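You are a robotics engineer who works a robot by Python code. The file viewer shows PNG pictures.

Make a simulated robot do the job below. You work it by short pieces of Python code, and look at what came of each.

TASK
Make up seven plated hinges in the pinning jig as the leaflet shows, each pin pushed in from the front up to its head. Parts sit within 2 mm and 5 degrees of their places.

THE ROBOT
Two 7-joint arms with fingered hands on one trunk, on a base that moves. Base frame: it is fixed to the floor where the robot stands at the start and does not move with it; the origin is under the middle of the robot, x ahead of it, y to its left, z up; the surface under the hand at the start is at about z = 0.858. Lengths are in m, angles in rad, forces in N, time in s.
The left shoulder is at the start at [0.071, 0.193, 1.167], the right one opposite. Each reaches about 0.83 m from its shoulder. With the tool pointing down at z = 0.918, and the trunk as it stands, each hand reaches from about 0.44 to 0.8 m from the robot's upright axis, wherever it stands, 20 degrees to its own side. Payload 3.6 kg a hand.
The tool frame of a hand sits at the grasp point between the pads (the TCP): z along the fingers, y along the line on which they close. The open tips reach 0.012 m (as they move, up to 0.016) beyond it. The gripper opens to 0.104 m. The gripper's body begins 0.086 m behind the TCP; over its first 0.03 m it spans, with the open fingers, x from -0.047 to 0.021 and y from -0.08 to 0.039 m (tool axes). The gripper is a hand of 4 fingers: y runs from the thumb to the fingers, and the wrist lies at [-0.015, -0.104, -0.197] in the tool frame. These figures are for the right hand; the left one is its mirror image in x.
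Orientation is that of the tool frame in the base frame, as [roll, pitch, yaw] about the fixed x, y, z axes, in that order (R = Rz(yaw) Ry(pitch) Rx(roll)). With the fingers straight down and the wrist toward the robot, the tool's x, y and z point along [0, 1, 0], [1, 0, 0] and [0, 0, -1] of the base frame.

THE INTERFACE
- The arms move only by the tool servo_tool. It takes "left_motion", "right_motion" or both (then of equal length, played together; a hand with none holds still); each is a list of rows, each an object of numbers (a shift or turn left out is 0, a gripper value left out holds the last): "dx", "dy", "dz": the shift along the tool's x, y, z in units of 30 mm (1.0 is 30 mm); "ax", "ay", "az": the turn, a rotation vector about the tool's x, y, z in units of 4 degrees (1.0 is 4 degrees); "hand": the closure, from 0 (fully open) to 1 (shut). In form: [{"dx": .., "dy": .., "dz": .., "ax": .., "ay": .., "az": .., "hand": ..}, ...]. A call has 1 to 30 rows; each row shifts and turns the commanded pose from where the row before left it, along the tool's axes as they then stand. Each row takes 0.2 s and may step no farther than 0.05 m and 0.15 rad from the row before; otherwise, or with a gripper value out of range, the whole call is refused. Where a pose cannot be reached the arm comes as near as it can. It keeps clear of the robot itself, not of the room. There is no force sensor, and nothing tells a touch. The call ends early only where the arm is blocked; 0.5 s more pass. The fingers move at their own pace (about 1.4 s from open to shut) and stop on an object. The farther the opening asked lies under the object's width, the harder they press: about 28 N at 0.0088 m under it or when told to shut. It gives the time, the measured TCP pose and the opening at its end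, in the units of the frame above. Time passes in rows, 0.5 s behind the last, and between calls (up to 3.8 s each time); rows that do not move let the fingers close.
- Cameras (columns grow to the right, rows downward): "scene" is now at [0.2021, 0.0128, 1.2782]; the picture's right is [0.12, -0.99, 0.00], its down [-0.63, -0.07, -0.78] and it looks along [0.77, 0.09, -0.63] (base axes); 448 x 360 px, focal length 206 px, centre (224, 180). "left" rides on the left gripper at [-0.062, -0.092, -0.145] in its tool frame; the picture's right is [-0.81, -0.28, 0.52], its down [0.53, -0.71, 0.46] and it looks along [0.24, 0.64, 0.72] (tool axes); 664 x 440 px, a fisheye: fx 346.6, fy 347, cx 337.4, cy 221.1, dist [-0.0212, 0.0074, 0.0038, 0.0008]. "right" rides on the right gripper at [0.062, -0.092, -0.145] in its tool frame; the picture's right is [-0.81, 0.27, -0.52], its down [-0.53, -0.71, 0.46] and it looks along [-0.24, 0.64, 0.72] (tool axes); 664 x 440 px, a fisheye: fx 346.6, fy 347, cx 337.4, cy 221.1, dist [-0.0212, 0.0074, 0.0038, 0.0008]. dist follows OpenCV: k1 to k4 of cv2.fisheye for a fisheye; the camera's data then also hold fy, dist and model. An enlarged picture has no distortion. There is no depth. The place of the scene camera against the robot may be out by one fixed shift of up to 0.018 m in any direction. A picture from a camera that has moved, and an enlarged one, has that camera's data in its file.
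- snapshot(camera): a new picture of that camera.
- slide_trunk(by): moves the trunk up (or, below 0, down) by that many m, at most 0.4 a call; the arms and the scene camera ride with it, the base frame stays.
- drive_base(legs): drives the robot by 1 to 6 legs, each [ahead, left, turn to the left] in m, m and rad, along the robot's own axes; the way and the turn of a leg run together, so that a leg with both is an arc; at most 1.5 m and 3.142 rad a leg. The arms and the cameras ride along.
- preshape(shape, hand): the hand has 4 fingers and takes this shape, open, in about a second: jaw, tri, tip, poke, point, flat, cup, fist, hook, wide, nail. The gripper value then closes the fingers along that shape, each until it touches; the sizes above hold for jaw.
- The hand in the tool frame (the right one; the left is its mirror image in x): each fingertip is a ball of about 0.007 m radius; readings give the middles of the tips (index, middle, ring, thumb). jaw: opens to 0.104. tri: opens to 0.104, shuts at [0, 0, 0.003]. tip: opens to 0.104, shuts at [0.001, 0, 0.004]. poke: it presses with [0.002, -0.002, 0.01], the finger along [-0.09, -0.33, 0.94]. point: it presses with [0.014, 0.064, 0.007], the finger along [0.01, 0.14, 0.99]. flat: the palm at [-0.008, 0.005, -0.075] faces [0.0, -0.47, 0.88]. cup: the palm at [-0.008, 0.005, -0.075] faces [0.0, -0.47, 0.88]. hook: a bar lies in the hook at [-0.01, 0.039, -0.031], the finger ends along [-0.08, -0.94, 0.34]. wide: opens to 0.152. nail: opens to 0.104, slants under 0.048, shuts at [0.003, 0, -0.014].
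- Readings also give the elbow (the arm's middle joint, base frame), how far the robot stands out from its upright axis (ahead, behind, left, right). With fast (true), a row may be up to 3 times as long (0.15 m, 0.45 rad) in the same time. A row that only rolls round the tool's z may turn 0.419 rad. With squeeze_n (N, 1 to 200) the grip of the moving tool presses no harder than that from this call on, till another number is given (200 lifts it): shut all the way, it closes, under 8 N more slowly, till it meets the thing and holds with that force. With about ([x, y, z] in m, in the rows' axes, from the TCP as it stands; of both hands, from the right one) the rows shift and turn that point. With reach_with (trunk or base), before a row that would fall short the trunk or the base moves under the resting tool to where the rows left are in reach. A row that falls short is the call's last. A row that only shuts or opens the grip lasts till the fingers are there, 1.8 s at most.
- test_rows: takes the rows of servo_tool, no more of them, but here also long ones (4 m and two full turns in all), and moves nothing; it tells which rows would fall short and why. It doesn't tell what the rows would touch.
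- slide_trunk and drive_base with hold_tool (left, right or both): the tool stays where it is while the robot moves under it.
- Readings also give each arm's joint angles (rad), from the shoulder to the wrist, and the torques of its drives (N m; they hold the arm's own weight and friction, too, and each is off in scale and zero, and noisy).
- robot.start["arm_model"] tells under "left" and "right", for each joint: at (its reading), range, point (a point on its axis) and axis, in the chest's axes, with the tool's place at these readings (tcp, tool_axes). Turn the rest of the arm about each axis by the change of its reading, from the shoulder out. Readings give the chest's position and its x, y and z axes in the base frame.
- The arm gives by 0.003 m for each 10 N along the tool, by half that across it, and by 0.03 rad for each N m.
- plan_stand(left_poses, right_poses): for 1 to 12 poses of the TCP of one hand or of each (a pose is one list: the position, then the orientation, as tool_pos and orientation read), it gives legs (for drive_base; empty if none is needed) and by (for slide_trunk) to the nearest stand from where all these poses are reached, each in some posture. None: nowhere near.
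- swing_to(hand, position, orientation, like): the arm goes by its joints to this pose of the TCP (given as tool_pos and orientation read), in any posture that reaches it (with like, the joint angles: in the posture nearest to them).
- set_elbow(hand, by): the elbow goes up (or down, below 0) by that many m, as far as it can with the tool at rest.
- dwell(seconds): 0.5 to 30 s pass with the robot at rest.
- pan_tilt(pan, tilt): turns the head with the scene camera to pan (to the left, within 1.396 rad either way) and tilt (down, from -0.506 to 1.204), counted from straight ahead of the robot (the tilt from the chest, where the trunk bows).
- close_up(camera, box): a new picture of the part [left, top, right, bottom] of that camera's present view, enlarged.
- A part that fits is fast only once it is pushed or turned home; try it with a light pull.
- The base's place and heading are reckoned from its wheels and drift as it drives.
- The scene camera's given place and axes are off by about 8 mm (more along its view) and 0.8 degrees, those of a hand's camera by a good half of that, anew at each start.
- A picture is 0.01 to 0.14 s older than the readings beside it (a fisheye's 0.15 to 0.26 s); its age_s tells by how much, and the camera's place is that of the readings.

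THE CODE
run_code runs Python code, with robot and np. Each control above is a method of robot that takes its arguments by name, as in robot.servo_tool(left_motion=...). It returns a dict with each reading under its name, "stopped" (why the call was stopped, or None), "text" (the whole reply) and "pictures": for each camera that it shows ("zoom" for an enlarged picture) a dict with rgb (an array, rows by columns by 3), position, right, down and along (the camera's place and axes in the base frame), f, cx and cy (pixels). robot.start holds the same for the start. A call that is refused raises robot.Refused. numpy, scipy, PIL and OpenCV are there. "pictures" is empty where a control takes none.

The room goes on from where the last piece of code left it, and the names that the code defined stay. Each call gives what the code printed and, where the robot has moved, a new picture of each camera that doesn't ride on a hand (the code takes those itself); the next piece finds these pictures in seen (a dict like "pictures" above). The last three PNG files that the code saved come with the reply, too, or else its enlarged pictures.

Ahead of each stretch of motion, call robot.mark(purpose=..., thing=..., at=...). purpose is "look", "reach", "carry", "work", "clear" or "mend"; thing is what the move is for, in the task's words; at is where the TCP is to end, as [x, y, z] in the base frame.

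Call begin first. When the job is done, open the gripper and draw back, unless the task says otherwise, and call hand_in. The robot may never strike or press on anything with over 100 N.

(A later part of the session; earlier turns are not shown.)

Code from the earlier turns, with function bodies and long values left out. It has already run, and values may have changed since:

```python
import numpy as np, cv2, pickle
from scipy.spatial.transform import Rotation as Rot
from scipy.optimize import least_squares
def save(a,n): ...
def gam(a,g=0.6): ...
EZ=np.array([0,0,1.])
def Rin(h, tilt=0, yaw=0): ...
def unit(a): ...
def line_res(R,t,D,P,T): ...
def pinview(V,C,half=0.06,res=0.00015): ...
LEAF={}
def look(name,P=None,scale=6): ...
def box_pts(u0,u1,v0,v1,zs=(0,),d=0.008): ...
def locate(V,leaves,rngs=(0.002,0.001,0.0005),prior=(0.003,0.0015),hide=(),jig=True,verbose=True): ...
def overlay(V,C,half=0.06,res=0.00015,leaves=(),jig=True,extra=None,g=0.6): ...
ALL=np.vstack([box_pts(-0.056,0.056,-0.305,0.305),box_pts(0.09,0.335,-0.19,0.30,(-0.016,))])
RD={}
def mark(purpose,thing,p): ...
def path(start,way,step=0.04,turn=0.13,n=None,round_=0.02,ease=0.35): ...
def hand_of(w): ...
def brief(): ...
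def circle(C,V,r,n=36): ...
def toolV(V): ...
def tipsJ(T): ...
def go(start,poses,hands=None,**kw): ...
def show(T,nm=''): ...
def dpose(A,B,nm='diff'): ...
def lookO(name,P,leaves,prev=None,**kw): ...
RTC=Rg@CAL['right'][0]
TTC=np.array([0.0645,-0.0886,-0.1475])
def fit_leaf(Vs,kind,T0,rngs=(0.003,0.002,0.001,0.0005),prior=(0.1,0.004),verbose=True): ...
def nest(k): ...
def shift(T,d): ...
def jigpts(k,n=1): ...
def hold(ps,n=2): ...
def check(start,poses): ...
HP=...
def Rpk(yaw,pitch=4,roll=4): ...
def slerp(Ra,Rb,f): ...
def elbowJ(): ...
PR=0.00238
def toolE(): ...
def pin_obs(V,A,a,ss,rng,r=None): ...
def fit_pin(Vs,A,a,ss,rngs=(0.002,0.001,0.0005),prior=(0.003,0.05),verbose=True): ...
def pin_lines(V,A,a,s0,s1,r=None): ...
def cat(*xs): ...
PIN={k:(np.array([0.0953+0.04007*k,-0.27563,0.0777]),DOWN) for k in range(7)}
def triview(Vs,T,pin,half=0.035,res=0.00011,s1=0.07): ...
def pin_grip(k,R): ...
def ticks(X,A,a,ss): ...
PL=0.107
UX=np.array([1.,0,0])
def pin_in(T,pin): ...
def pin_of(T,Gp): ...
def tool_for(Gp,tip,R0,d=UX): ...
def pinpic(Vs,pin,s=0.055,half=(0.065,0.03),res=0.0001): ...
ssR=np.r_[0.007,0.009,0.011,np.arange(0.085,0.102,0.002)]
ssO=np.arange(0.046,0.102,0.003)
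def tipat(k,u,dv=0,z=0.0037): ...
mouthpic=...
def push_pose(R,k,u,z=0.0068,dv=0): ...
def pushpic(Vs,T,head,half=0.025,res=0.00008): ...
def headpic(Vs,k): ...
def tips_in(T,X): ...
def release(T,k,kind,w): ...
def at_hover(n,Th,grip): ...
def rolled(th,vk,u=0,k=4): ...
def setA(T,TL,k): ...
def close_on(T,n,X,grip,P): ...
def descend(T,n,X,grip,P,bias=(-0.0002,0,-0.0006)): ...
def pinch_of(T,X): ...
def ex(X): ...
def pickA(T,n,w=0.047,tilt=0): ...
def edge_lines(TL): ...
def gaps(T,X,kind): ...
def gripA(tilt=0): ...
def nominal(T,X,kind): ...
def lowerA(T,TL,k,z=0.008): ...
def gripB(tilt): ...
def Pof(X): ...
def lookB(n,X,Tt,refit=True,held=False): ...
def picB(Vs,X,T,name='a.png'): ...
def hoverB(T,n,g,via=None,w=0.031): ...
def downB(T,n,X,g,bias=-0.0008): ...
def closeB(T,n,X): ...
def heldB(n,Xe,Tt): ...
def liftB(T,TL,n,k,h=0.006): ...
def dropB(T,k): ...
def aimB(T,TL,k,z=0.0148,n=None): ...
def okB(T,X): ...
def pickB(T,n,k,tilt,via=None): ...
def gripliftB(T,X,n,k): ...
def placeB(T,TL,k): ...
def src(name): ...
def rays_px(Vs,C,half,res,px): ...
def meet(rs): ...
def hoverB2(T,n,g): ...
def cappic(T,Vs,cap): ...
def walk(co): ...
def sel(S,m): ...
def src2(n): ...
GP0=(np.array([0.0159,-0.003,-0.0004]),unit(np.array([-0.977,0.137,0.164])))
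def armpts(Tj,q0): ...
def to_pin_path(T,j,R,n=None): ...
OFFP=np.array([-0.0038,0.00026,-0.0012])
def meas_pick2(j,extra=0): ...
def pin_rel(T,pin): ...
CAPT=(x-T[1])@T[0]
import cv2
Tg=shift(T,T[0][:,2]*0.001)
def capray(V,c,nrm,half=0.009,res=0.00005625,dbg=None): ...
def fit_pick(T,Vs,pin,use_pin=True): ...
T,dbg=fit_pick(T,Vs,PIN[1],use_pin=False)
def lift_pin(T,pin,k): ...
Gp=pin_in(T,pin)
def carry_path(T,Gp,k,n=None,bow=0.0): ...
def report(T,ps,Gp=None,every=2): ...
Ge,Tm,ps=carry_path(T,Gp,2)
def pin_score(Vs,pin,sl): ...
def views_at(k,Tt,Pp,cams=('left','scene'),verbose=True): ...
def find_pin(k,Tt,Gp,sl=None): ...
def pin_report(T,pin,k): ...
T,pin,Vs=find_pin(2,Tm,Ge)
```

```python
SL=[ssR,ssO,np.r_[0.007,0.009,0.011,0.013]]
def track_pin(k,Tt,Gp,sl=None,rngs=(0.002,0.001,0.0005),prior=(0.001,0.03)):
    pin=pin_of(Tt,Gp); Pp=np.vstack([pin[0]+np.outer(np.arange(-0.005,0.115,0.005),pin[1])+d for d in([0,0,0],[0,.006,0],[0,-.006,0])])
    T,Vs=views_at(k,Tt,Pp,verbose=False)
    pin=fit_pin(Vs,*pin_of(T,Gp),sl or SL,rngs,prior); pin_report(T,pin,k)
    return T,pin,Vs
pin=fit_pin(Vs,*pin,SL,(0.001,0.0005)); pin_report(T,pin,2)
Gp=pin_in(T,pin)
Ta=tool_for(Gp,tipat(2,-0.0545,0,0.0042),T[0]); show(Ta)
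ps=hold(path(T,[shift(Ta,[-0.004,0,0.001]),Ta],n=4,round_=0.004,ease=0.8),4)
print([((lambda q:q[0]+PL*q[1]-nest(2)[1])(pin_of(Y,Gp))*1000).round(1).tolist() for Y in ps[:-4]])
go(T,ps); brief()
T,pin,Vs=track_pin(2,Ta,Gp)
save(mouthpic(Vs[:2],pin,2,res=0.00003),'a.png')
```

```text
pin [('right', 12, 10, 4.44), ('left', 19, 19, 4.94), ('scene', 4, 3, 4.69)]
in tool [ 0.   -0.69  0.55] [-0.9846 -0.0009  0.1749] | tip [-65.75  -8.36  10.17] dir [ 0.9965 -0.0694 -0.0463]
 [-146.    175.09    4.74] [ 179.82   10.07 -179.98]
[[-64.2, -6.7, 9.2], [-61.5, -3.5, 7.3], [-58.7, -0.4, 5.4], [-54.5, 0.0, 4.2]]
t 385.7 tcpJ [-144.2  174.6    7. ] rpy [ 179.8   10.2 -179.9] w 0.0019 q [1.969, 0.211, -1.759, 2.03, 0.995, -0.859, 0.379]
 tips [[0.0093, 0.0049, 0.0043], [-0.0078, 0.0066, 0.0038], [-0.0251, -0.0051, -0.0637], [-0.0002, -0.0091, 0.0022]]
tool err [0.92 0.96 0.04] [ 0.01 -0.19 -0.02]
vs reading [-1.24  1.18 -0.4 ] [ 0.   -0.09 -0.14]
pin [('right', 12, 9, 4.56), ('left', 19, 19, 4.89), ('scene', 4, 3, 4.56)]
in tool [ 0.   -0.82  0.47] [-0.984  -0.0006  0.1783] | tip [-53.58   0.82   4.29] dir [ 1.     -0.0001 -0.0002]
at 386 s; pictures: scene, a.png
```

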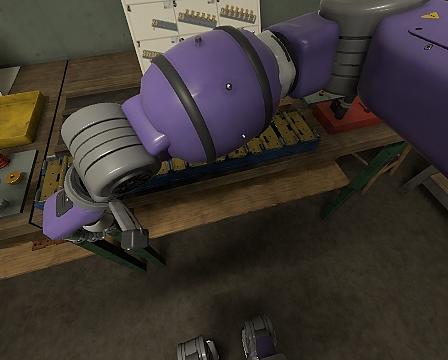

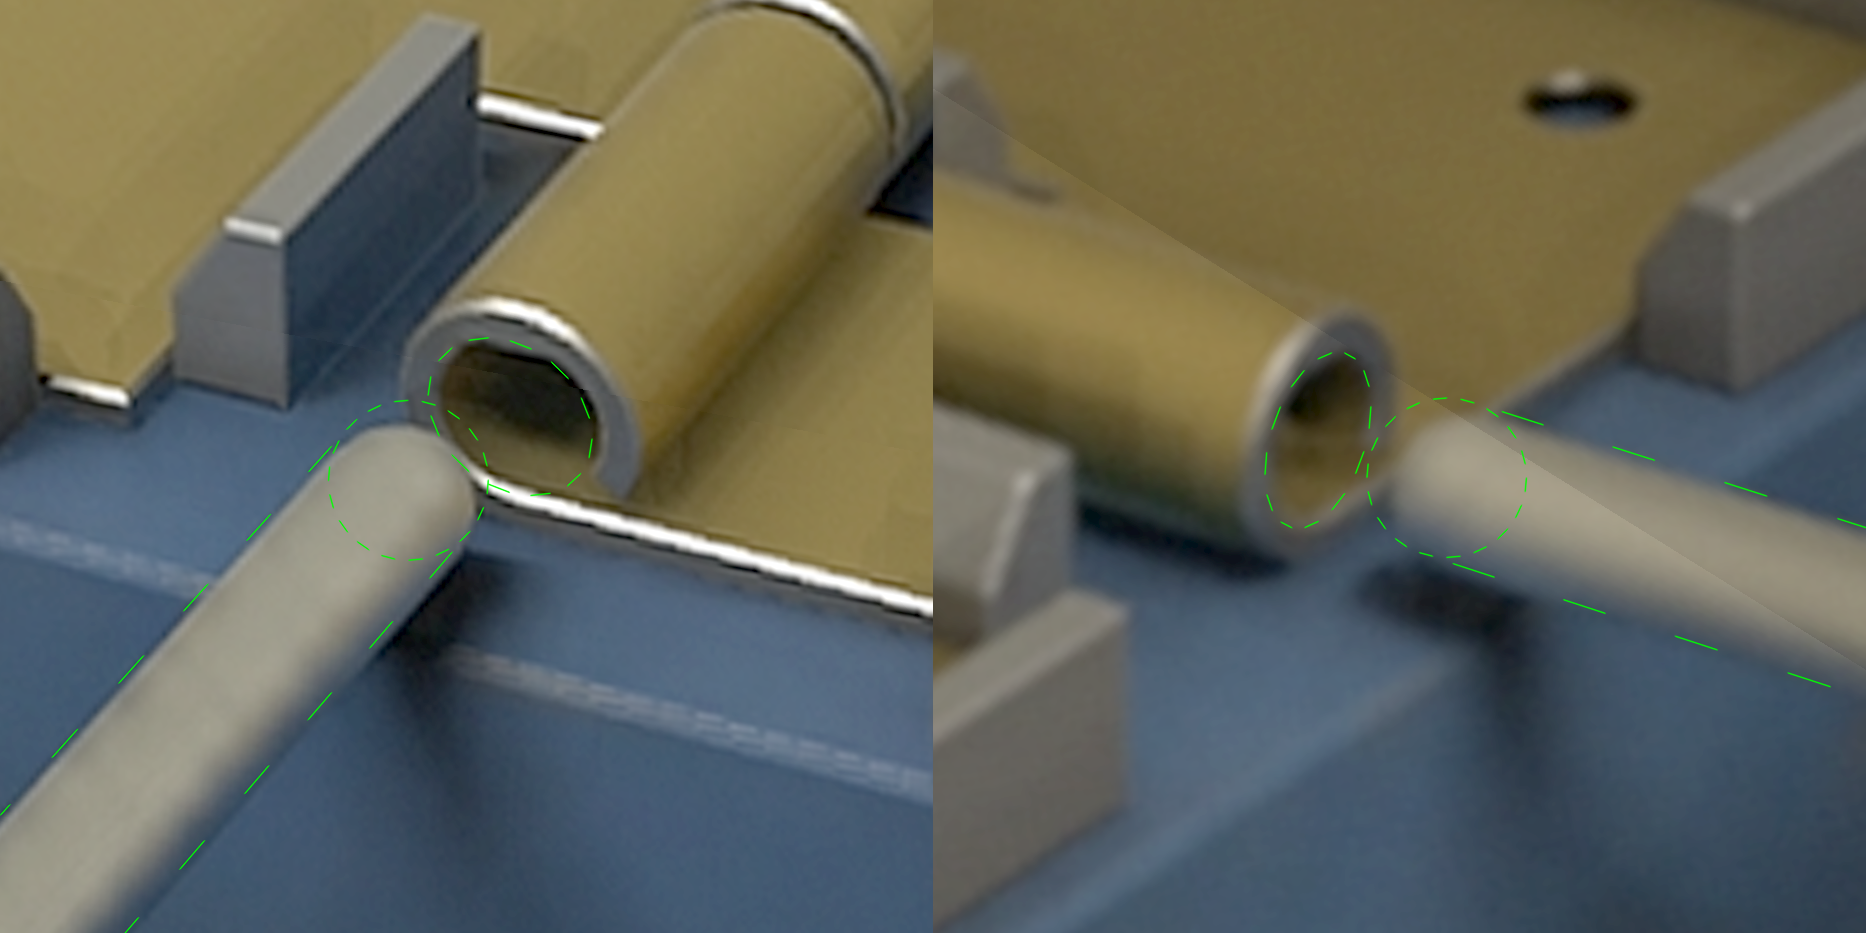

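```python
def enter(T,pin,k,u1=-0.036,gain=0.8):
    Gp=pin_in(T,pin); X=LEAF['A#%d'%k]; dv=0.5*((X[1][1]+LEAF['B#%d'%k][1][1])/2-nest(k)[1][1])
    Ta=tool_for(Gp,tipat(k,u1,dv,0.00375),T[0]); tip=pin[0]+PL*pin[1]; want=tipat(k,0,dv,0.00375); cor=(want-tip)*[0,1,1]
    Ta=shift(Ta,-(1-gain)*cor); L=u1-tip[0]
    mark('work','push the pin into hinge %d'%k,tool_for(Gp,tipat(k,0.011),T[0])[1])
    ps=[shift(Ta,[-L+s_,0,0]) for s_ in (0.0012,0.0035,0.0075,0.0075+(L-0.0075)*0.55,L)]
    go(T,hold(ps,3)); brief()
    T,pin,Vs=track_pin(k,Ta,Gp,[np.r_[0.007,0.009,0.011],np.arange(0.046,0.082,0.003),SL[2]],(0.0015,0.0008,0.0005),(0.0005,0.015))
    for c in 'AB': dpose(fit_leaf(Vs,c,LEAF[c+'#%d'%k],(0.001,0.0005),verbose=False),nest(k),c+' in nest')
    save(pinpic(Vs[:2],pin,s=0.06,half=(0.085,0.04),res=0.00013),'a.png')
    return T,pin,Vs
T,pin,Vs=enter(T,pin,2)
```

```text
t 387.4 tcpJ [-126.4  173.7    8. ] rpy [ 179.8   10.2 -179.9] w 0.0019 q [1.977, 0.222, -1.759, 1.981, 1.047, -0.826, 0.311]
 tips [[0.0093, 0.0049, 0.0043], [-0.0078, 0.0066, 0.0038], [-0.0251, -0.0051, -0.0637], [-0.0002, -0.0091, 0.0022]]
tool err [-0.16 -0.71  0.23] [ 0.02 -0.01 -0.  ]
vs reading [-1.61  0.63 -1.53] [ 0.02 -0.11 -0.14]
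pin [('right', 3, 3, 4.74), ('left', 13, 13, 4.94), ('scene', 4, 3, 4.56)]
in tool [ 0.   -0.76  0.46] [-0.9839 -0.0005  0.1789] | tip [-36.16  -0.51   4.05] dir [ 1.      0.0001 -0.0005]
A in nest [ 0.33 -0.08 -0.16] [ 0.08 -0.02 -0.02]
B in nest [-0.   -0.22 -0.08] [-0.33  0.03  0.22]
at 387 s; pictures: scene, a.png
```

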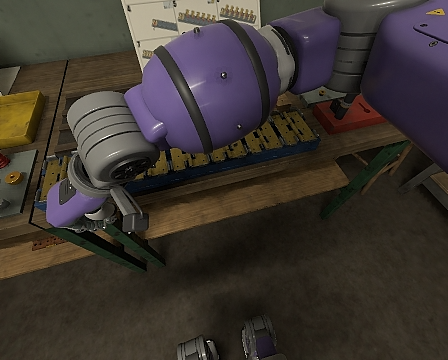

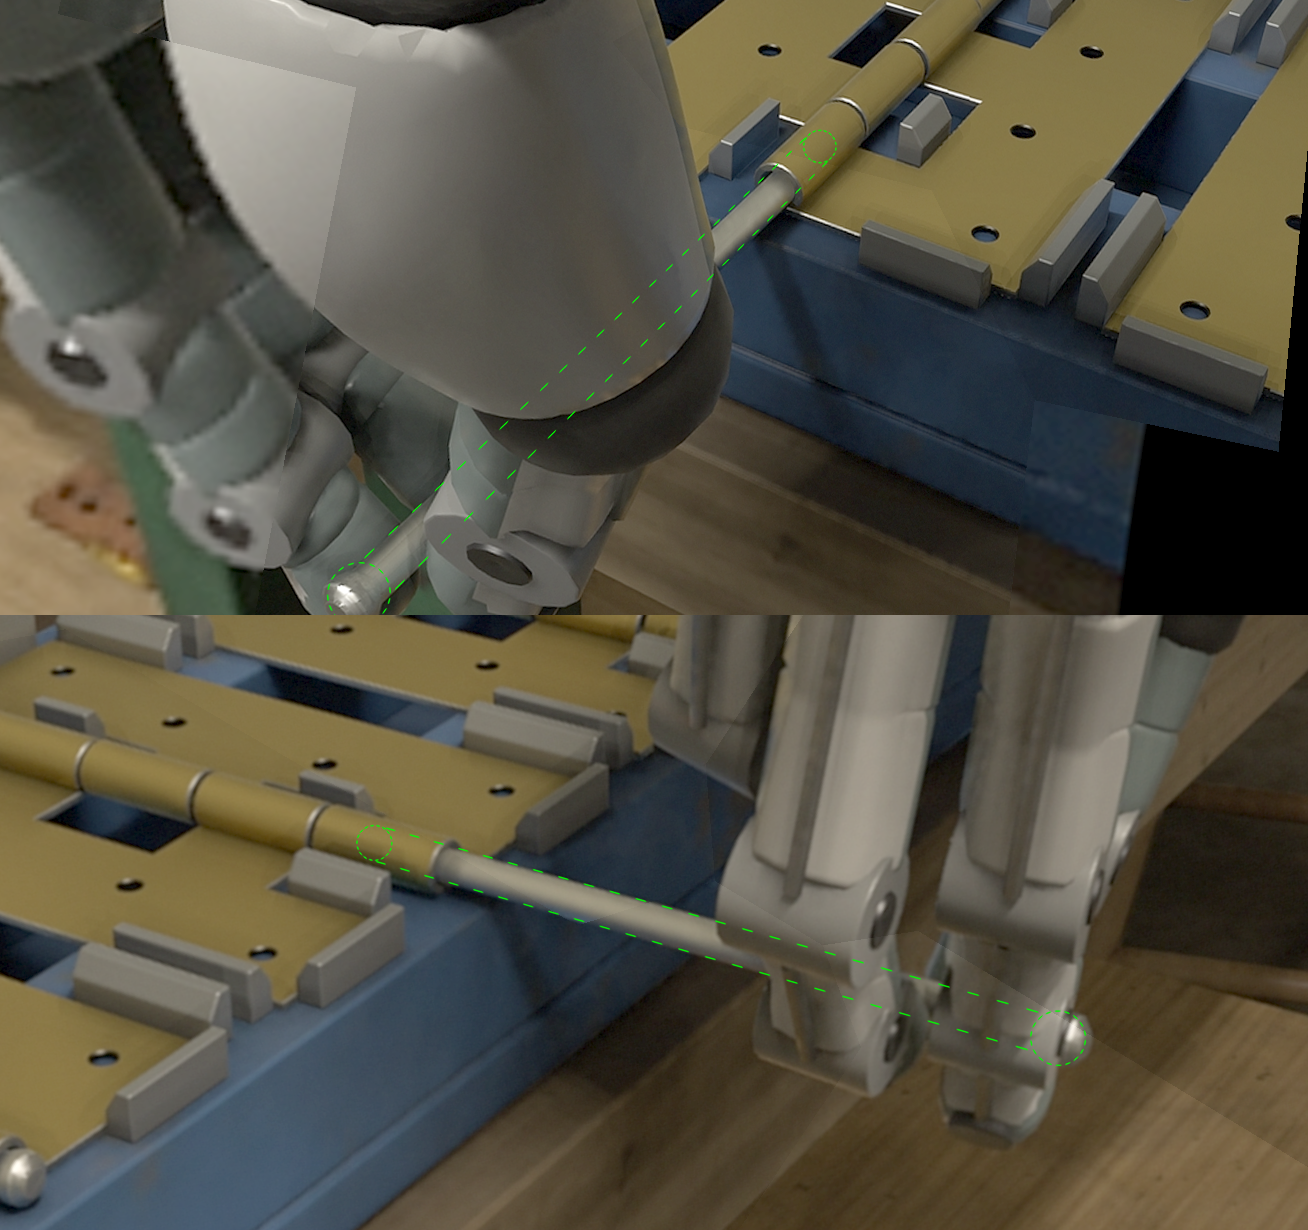

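```python
def feed(T,pin,k,uT=-0.080):
    Gp=pin_in(T,pin); tip=pin[0]+PL*pin[1]; mid=pin[0]+0.05*pin[1]; cor=(tipat(k,0,-0.0001,0.00375)-mid)*[0,1,1]*0.8
    Ta=shift(T,cor+[uT-T[1][0],0,0]); ps=path(T,[Ta],n=8,ease=0.5); ps=[(R_,np.r_[p[0],Ta[1][1:]]) for R_,p in ps]
    go(T,hold(ps,3)); brief()
    T,pin,Vs=track_pin(k,Ta,Gp,[np.r_[0.007,0.009,0.011],np.arange(0.036,0.044,0.002),SL[2]],(0.0008,),(0.0003,0.005))
    for c in 'AB': dpose(fit_leaf(Vs,c,LEAF[c+'#%d'%k],(0.001,0.0005),verbose=False),nest(k),c+' in nest')
    save(pinpic(Vs[:2],pin,s=0.04,half=(0.075,0.035),res=0.0001),'a.png')
    return T,pin,Vs
T,pin,Vs=feed(T,pin,2)
```

```text
t 389.7 tcpJ [-79.2 174.6   5.9] rpy [ 179.8   10.2 -179.9] w 0.0023 q [1.99, 0.222, -1.752, 1.819, 1.208, -0.759, 0.099]
 tips [[0.0093, 0.0049, 0.0043], [-0.0078, 0.0066, 0.0038], [-0.0251, -0.0051, -0.0637], [-0.0002, -0.0091, 0.0022]]
tool err [-0.34  0.23 -0.03] [0.05 0.04 0.03]
vs reading [-1.51  0.27  0.27] [ 0.07 -0.08 -0.11]
pin [('right', 3, 3, 4.69), ('left', 2, 0, 4.61), ('scene', 4, 3, 4.64)]
in tool [ 0.   -0.56  0.5 ] [-0.9838 -0.0005  0.1793] | tip [11.16  0.29  3.63] dir [ 1.      0.0005 -0.0015]
A in nest [ 0.27 -0.06 -0.15] [0.08 0.02 0.05]
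B in nest [-0.06 -0.16 -0.03] [-0.39  0.04  0.21]
at 390 s; pictures: scene, a.png
```

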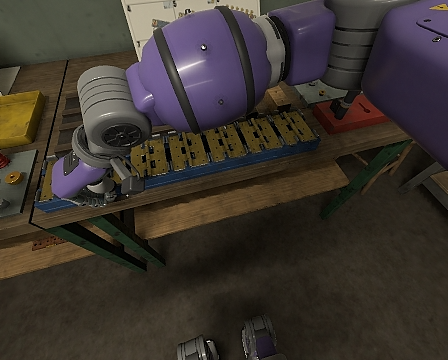

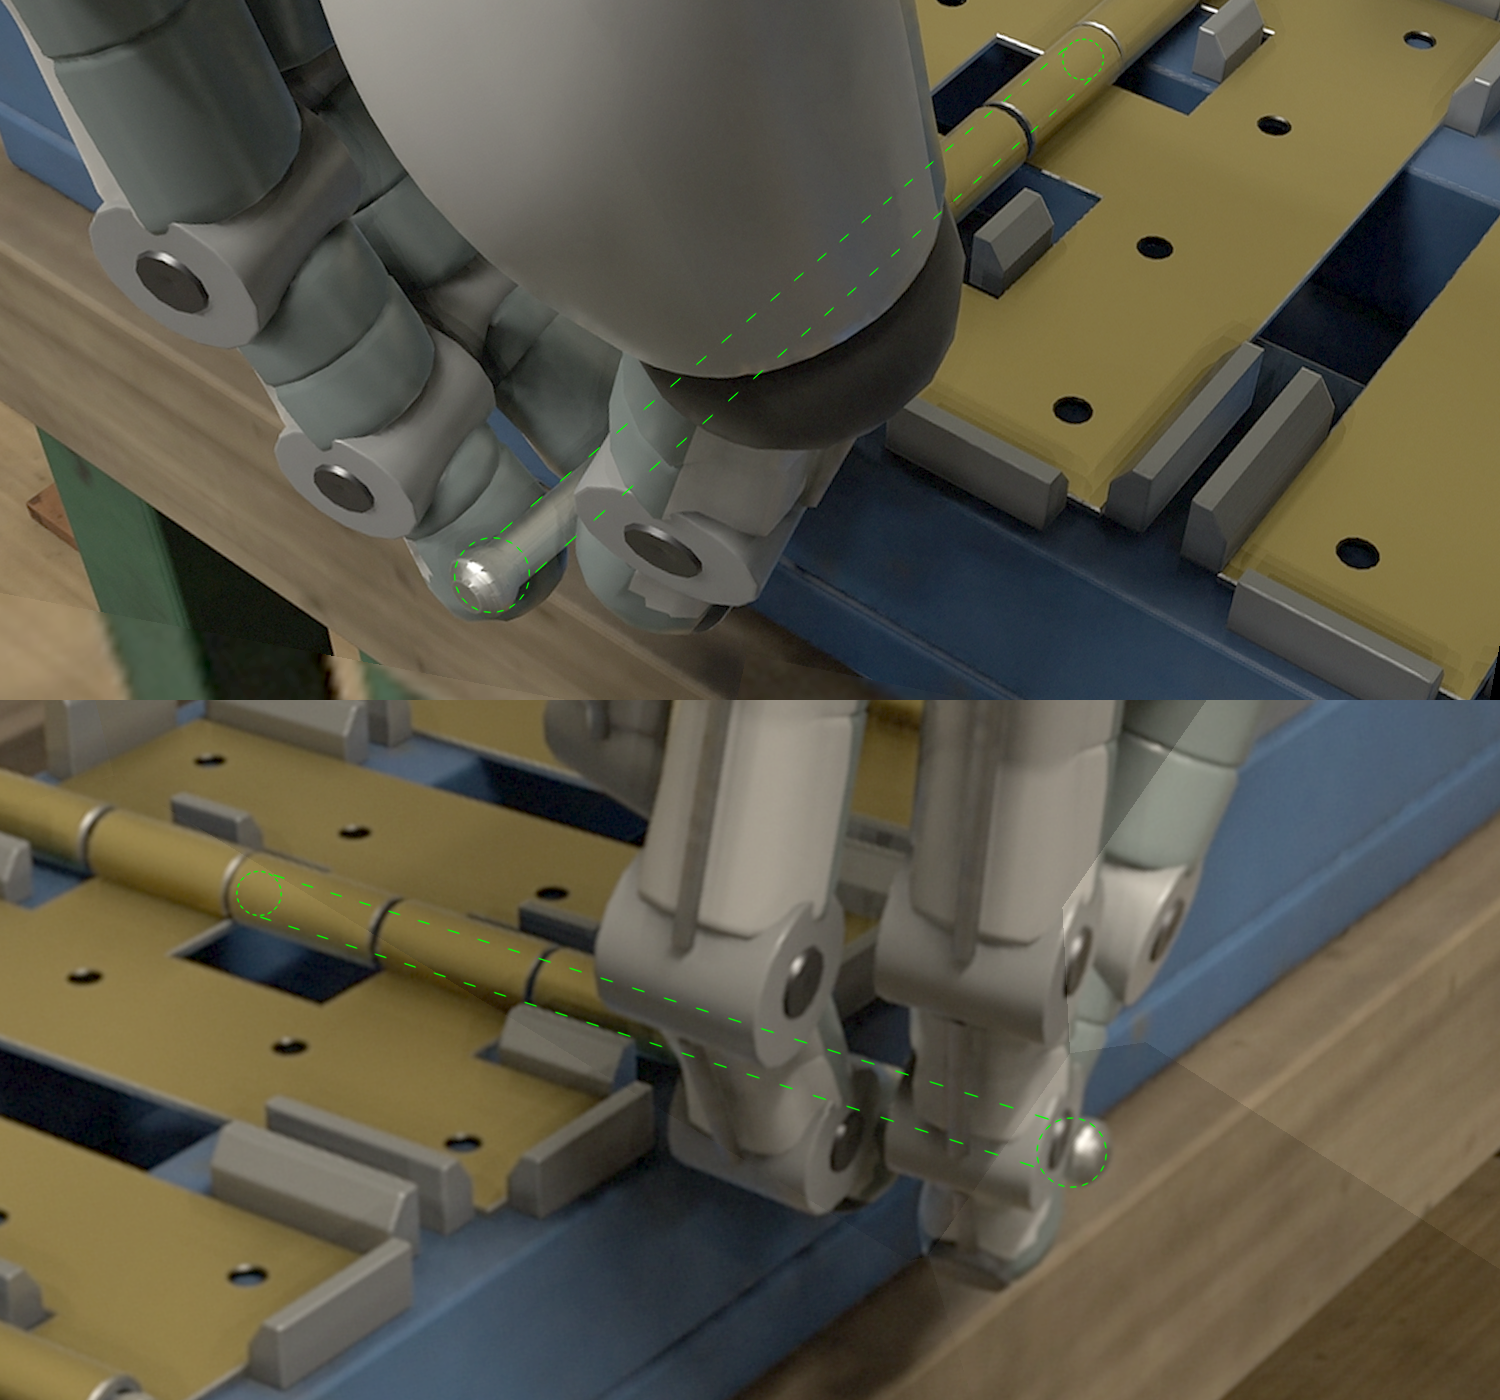

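```python
def behind(T,pin,k):
    head=pin[0].copy(); head[1:]=tipat(k,0)[1:]
    Tp=push_pose(T[0],k,head[0]-0.012,dv=-0.0005); Tb=(T[0],np.r_[Tp[1][0],T[1][1:]])
    mark('work','push the pin of hinge %d in up to its head'%k,push_pose(T[0],k,-0.061)[1])
    go(T,[T],[hand_of(0.018)],squeeze_n=200)
    ps=path(T,[Tb],n=3,ease=0.6)+hold(path(Tb,[Tp],n=2),3)
    go(T,ps,[None]*3+[1.0]*5,squeeze_n=8); brief()
    T,Vs=views_at(k,Tp,box_pts(-0.03,0.05,-0.016,0.016,(0,))+head,verbose=False)
    print('tips',((tipsJ(T)[[0,1,3]]-nest(k)[1])*1000).round(1).tolist(),'head',((head-nest(k)[1])*1000).round(1))
    save(pushpic(Vs,T,head),'a.png')
    return T,head,Vs
T,head,Vs=behind(T,pin,2)
```

```text
t 393.2 tcpJ [-116.   169.4   11.2] rpy [ 179.8   10.2 -179.9] w 0.0002 q [1.991, 0.237, -1.756, 1.96, 1.091, -0.808, 0.264]
 tips [[0.0078, 0.0008, 0.0029], [-0.0077, 0.0027, 0.0044], [-0.0251, -0.0068, -0.0605], [-0.0016, -0.0062, 0.0026]]
tool err [-0.14 -0.38 -0.05] [ 0.01 -0.03  0.01]
vs reading [-1.59  1.21  0.03] [ 0.08 -0.11 -0.1 ]
tips [[-124.4, -2.7, 5.1], [-108.9, -0.8, 6.4], [-115.2, -9.7, 7.0]] head [-95.8   0.    3.7]
at 405 s; pictures: scene, a.png
```

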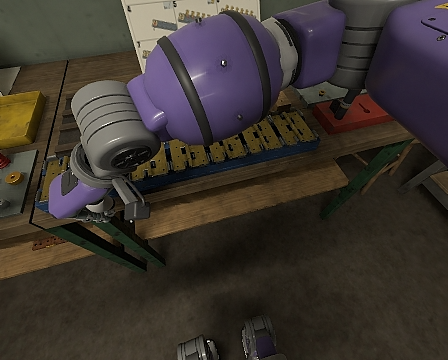

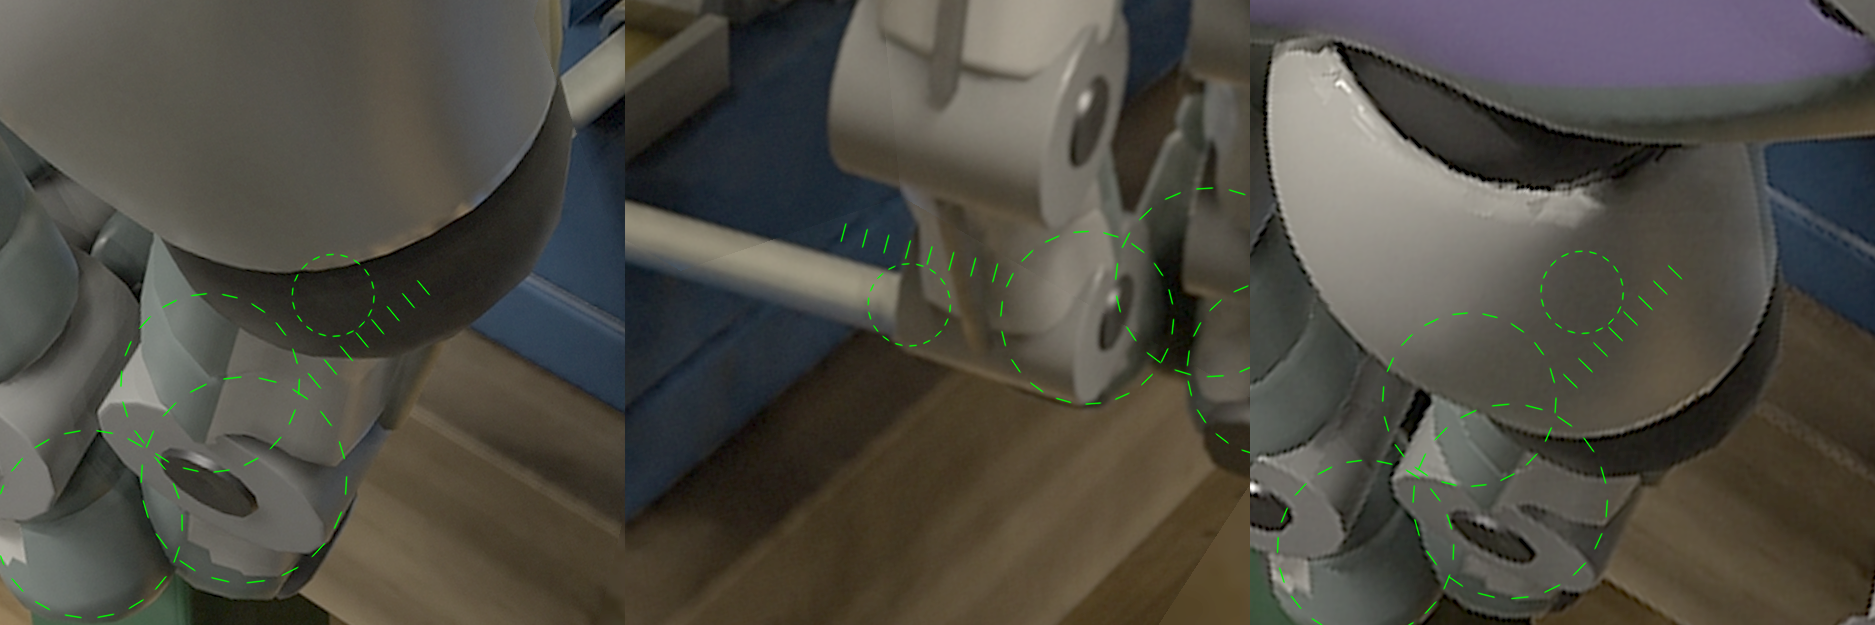

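```python
MID=np.array([-0.0083,0.0026,0.0043])
def push(T,k,u=-0.0612):
    T1=push_pose(T[0],k,-0.104,dv=-0.0003); T2=push_pose(T[0],k,u,dv=-0.0003)
    go(T,hold([T1]+path(T1,[T2],n=8,ease=0.8),3)); brief(); print(RD['right_joint torques'])
    head=tipat(k,-0.0552)
    T,Vs=views_at(k,T2,box_pts(-0.03,0.115,-0.016,0.016,(0,))+head,verbose=False)
    print('tips',((tipsJ(T)[[0,1,3]]-nest(k)[1])*1000).round(1).tolist(),'ball',((T[0]@MID+T[1]-nest(k)[1])*1000).round(1))
    for c in 'AB': dpose(fit_leaf(Vs,c,LEAF[c+'#%d'%k],(0.001,0.0005),verbose=False),nest(k),c+' in nest')
    save(np.vstack([pushpic(Vs,T,head),np.hstack([overlay(X,tipat(k,0.048),(0.025,0.0125),0.00008,jig=False) for X in Vs])]),'a.png')
    return T,Vs
T,Vs=push(T,2)
```

```text
t 409.8 tcpJ [-69.6 170.6  11.6] rpy [ 179.6   10.3 -179.9] w 0.0002 q [2.009, 0.227, -1.761, 1.792, 1.26, -0.74, 0.054]
 tips [[0.0083, 0.0011, 0.0039], [-0.0077, 0.0027, 0.0044], [-0.0255, -0.006, -0.0591], [-0.0016, -0.0062, 0.0026]]
[15.01, 0.56, 7.7, -0.19, -0.46, 0.49, 0.07]
tool err [-0.27  0.47  0.55] [ 0.11 -0.04  0.07]
vs reading [-1.14  0.99  0.36] [-0.04  0.02 -0.02]
tips [[-77.9, -1.3, 4.8], [-62.0, 0.3, 7.2], [-68.3, -8.6, 7.8]] ball [-61.5   0.2   7.4]
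A in nest [ 0.22 -0.05 -0.05] [0.06 0.09 0.03]
B in nest [ 0.01 -0.18 -0.08] [-0.31  0.09  0.25]
at 422 s; pictures: scene, a.png
```

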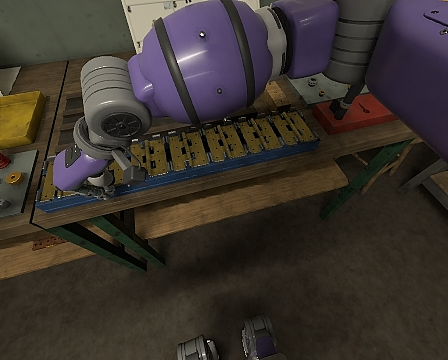

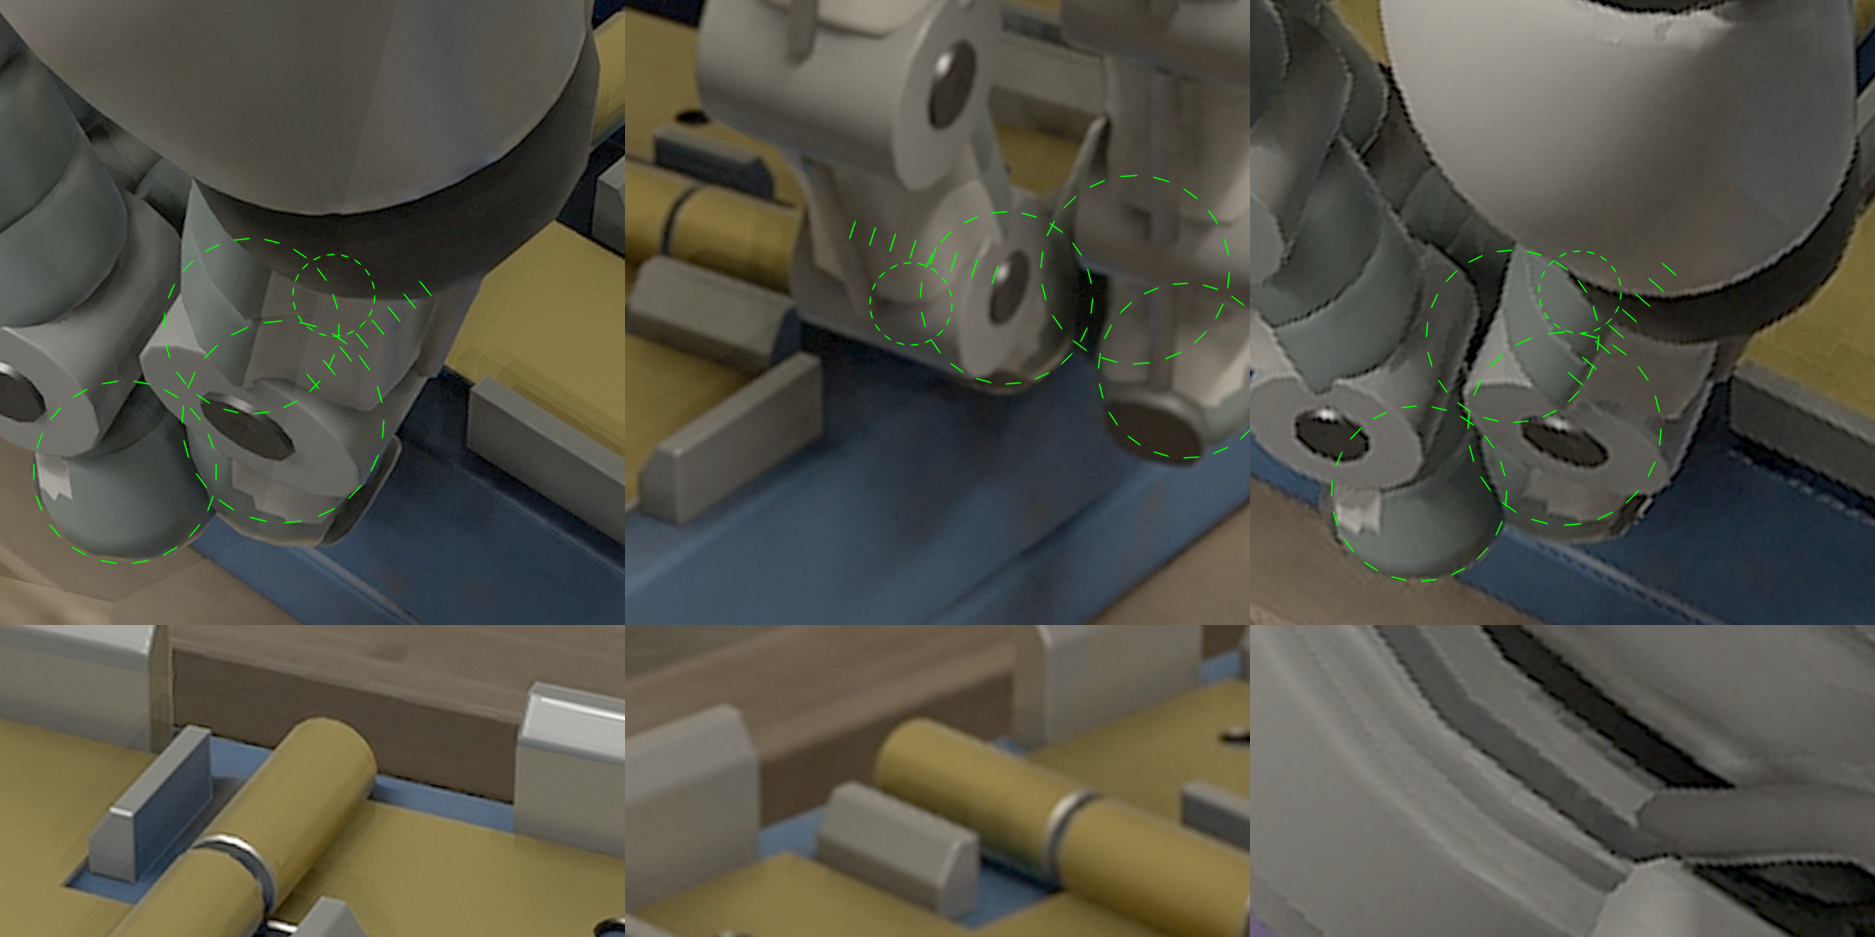

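```python
def back_off(T,k,nudge=0.0):
    if nudge:
        T3=shift(T,[nudge,0,-0.0003]); go(T,[T3]*3); print(RD['right_joint torques']); T=T3
    T4=shift(T,[-0.014,-0.012,0.042]); mark('clear','pin of hinge %d'%k,T4[1])
    go(T,hold(path(T,[shift(T,[-0.01,0,0.005]),T4],n=4,round_=0.006,ease=0.7),3),[None]*2+[hand_of(0.026)]*5,squeeze_n=200); brief()
    T,Vs=views_at(k,T4,box_pts(-0.03,0.115,-0.016,0.016,(0,))+tipat(k,-0.055),verbose=False)
    for c in 'AB': LEAF[c+'#%d'%k]=X=fit_leaf(Vs,c,LEAF[c+'#%d'%k],(0.001,0.0005),verbose=False); dpose(X,nest(k),c+' in nest')
    save(headpic(Vs,k),'a.png')
    return T,Vs
T,Vs=back_off(T,2,0.0014)
```

```text
[15.35, 1.03, 7.49, -1.08, -0.85, 0.35, -0.03]
t 426.0 tcpJ [-80.6 157.3  52.6] rpy [ 179.7   10.3 -179.8] w 0.0238 q [2.077, 0.281, -1.703, 1.894, 1.312, -0.805, 0.084]
 tips [[0.0086, 0.0197, 0.0037], [-0.0088, 0.0206, 0.0043], [-0.0253, -0.0063, -0.0547], [-0.0004, -0.02, 0.003]]
tool err [ 0.81 -0.45 -0.05] [-0.06  0.02 -0.04]
vs reading [-1.97  1.84  0.99] [ 0.07  0.04 -0.15]
A in nest [ 0.29 -0.06 -0.1 ] [0.06 0.05 0.01]
B in nest [-0.03 -0.18 -0.03] [-0.32  0.06  0.21]
at 426 s; pictures: scene, a.png
```

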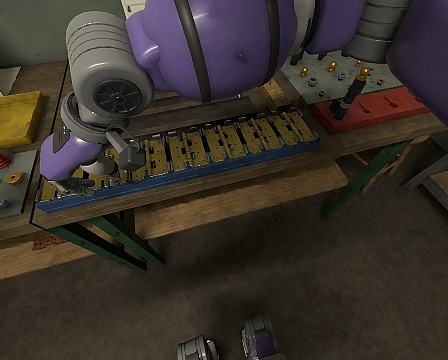

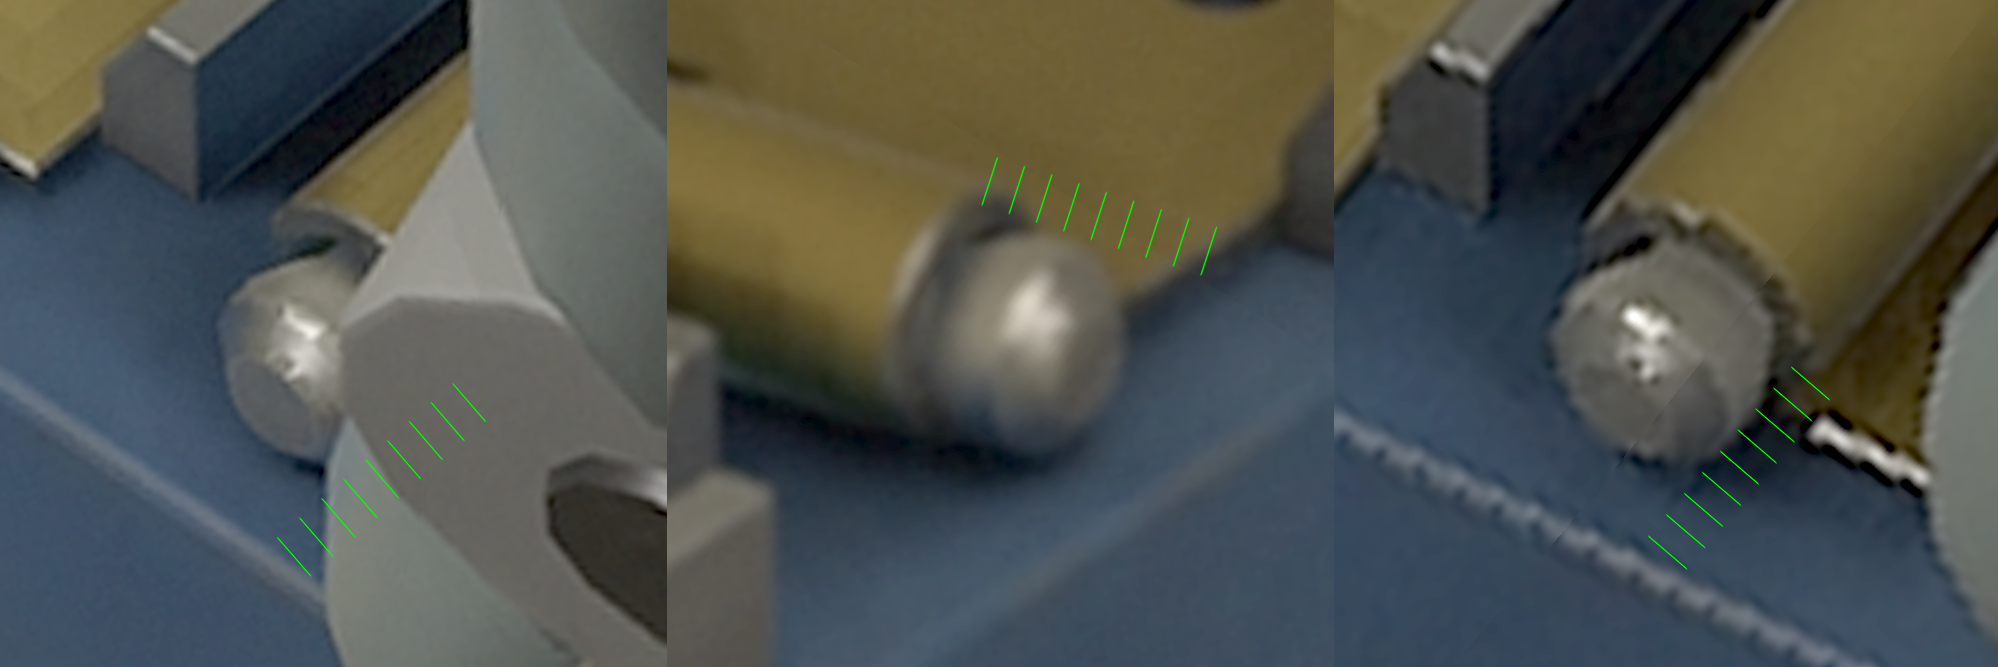

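```python
VL=Vs[1]; VL.cover(robot,box_pts(-0.01,0.01,-0.01,0.01,(0,))+tipat(1,-0.052)); 
p6=PIN[2][0]; VL.cover(robot,box_pts(-0.01,0.01,-0.01,0.01,(0,))+p6); VS=Vs[2]; VS.cover(robot,box_pts(-0.01,0.01,-0.01,0.01,(0,))+p6)
a=[overlay(VL,tipat(k,-0.052),0.008,0.00003,jig=False,extra=ticks(VL,tipat(k,0),UX,np.arange(-0.058,-0.0495,0.001))) for k in (1,2)]
a.append(overlay(VL,p6-[0,0,0.003],0.008,0.00003,jig=False,extra=ticks(VL,p6,-EZ,np.arange(0,0.0085,0.001))))
save(np.hstack(a),'a.png')
print([ (k,unit(tipat(k,-0.052)-VL.t).round(2)) for k in (1,2)])
```

```text
[(1, array([ 0.6 , -0.6 , -0.53])), (2, array([ 0.51, -0.72, -0.46]))]
at 426 s; pictures: a.png
```

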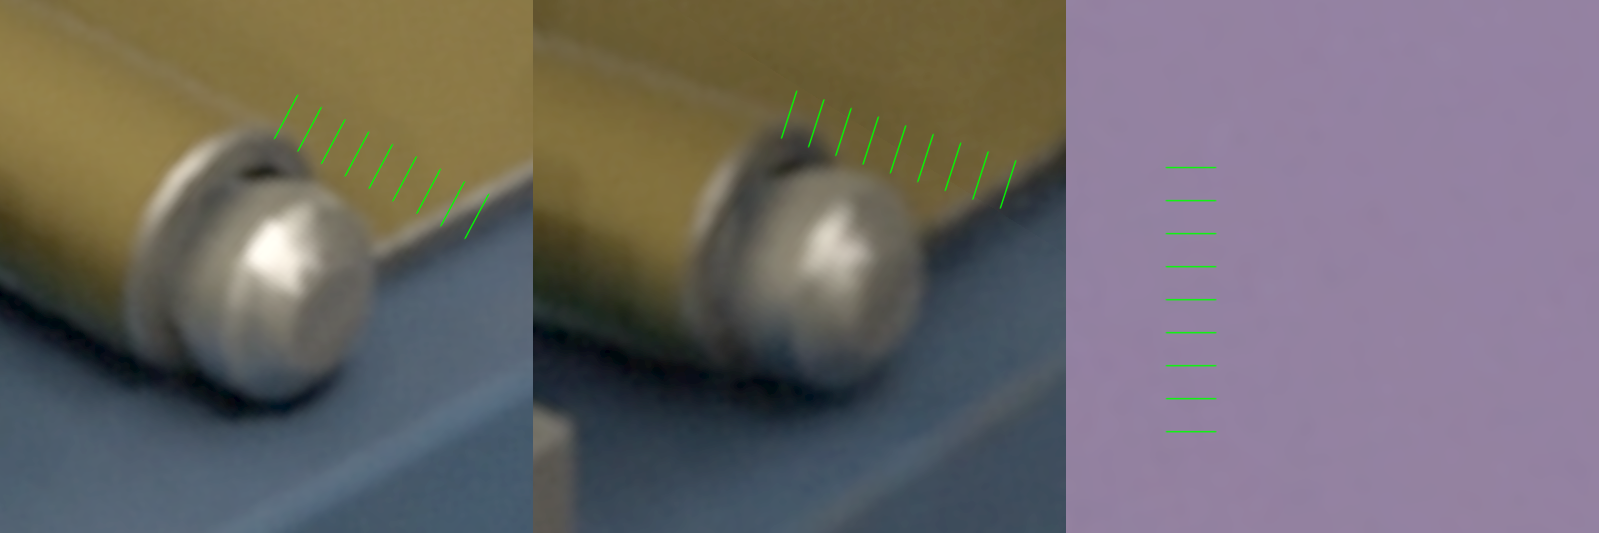

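```python
def dist_bench(p):
    d=[]
    for lo,hi in (([-0.0576,-0.315,-0.03],[0.058,0.315,0.008]),([0.05,-0.315,-0.03],[0.058,0.315,0.0135]),([-0.071,-1,-0.1],[0.5,1,-0.026]),([-0.006,-0.406,0],[0.013,-0.386,0.126]),([-0.07,-0.9,-0.03],[0.06,-0.36,0.005])):
        d.append(np.linalg.norm(p-np.clip(p,lo,hi)))
    return min(d),int(np.argmin(d))
FA=((0.0,0.045),(0.06,0.045),(0.11,0.058),(0.16,0.066),(0.21,0.058),(0.27,0.045))
def fore_clear(El,Wr):
    d=unit(El-Wr); o=[(dist_bench(Wr+d*s_)[0]-r_,s_,dist_bench(Wr+d*s_)[1]) for s_,r_ in FA]; m=min(o); return round(m[0]*1000),m[1],m[2]
R=Rpk(18,4,6); q=np.array([0.613,0.072,0.14,1.869,-0.332,-0.585,1.969])
for j in range(2,7):
    Y=pin_grip(j,R); q,e,m,A=armpts(Y,q); Wr=Y[0]@HP[0,:3]+Y[1]; print(j,q.round(2),round(m,2),'elbow',(A[3]*1000).round(0),'wrist',(Wr*1000).round(0),(A[5]*1000).round(0),fore_clear(A[3],A[5]))
Tg,Tpre,ps=to_pin_path(T,2,R); report(T,ps,every=3)
```

```text
2 [ 0.74  0.02  0.18  1.71 -0.31 -0.52  1.88] 0.42 elbow [-322. -185.  -10.] wrist [ -48. -238.   71.] [ -49. -237.   71.] (18, 0.0, 0)
3 [ 0.87 -0.01  0.2   1.53 -0.35 -0.46  1.86] 0.4 elbow [-285. -179.    6.] wrist [  -8. -238.   71.] [  -9. -237.   71.] (5, 0.06, 0)
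4 [ 1.01 -0.03  0.25  1.33 -0.39 -0.38  1.85] 0.37 elbow [-248. -172.   28.] wrist [  33. -238.   71.] [  32. -237.   71.] (-8, 0.11, 0)
5 [ 1.17 -0.07  0.36  1.08 -0.46 -0.26  1.79] 0.33 elbow [-209. -163.   60.] wrist [  73. -238.   71.] [  72. -237.   71.] (-3, 0.16, 0)
6 [ 1.41 -0.11  0.67  0.73 -0.55 -0.05  1.58] 0.29 elbow [-164. -158.  115.] wrist [ 113. -238.   71.] [ 112. -237.   71.] (21, 0.16, 0)
[-74. 147.  56.]  wrist [-98.  31. 245.] elbow [-133. -255.  210.] 0.0 0.58
[-46. 104.  70.]  wrist [-88. -44. 233.] elbow [-171. -316.  172.] 0.0 0.48
[-12.  53.  87.]  wrist [ -84. -117.  212.] elbow [-220. -367.  149.] 0.0 0.43
[ 24.  -2. 105.]  wrist [ -85. -179.  187.] elbow [-269. -398.  133.] 0.0 0.43
[ 61. -60. 123.]  wrist [ -89. -220.  164.] elbow [-311. -397.   98.] 0.0 0.46
[  79. -118.  115.]  wrist [-108. -241.  124.] elbow [-362. -352.   35.] 0.0 0.47
[  94. -175.  105.]  wrist [-117. -246.   98.] elbow [-387. -281.   -7.] 0.0 0.49
[ 109. -227.   95.]  wrist [-114. -245.   89.] elbow [-383. -225.  -21.] 0.0 0.52
[ 122. -273.   87.]  wrist [-100. -245.   92.] elbow [-365. -199.  -21.] 0.0 0.46
[ 149. -284.   63.]  wrist [ -70. -245.   73.] elbow [-342. -189.  -16.] 0.0 0.43
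27 rows; max turn 0.133 step 0.024 True
at 426 s; pictures: scene
```

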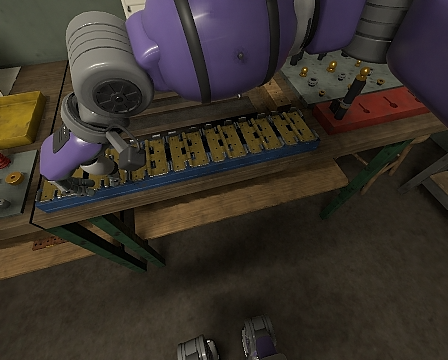

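```python
def at_pin(j,Tt):
    T,Vs=meas_pick2(j); T,dbg=fit_pick(T,Vs,PIN[j]); dpose(T,Tt,'err'); pin_rel(T,PIN[j]); print('elbow',elbowJ())
    save(np.hstack(dbg),'b.png'); return T,Vs
def arm_side(name='c.png'):
    T=toolE(); Wr=T[0]@HP[0,:3]+T[1]; El=elbowJ(); d=unit(El-Wr); c=Wr+d*0.06
    V=lookO('left',np.vstack([box_pts(-0.2,0.2,-0.02,0.02,(-0.1,-0.05,0,0.05,0.1))+c,ALL[::3]]),list(LEAF),verbose=False)
    save(overlay(V,c,(0.27,0.13),0.0003,jig=False,extra=cat(*[circle(Wr+d*s_,V,r_) for s_,r_ in FA])),name); print('forearm room',fore_clear(El,Wr))
mark('reach','pin for hinge 3',Tg[1])
go(T,hold(ps,3)); brief()
T,Vs=at_pin(2,Tpre); save(triview(Vs,T,PIN[2],0.04,0.000125),'a.png'); arm_side()
```

```text
t 432.1 tcpJ [ 152.5 -281.5   64. ] rpy [-125.8  -82.9  -36.2] w 0.0239 q [0.672, 0.089, 0.138, 1.796, -0.312, -0.571, 1.957]
 tips [[0.0086, 0.0197, 0.0037], [-0.0088, 0.0206, 0.0043], [-0.0253, -0.0063, -0.0547], [-0.0004, -0.02, 0.003]]
caps [True, True, False] [  8.3 -31.  -15.9] pin pts 9 shift [-0.45 -0.64  0.71] res 0.1
err [0.84 2.59 0.22] [-0.25  0.09  0.19]
pin in tool at x=0 [ 0.    2.29 26.01] [-0.992  0.101  0.073] head x 16.3
elbow [-0.3447 -0.2058 -0.0167]
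forearm room (21, 0.0, 0)
at 432 s; pictures: scene, b.png, a.png, c.png
```

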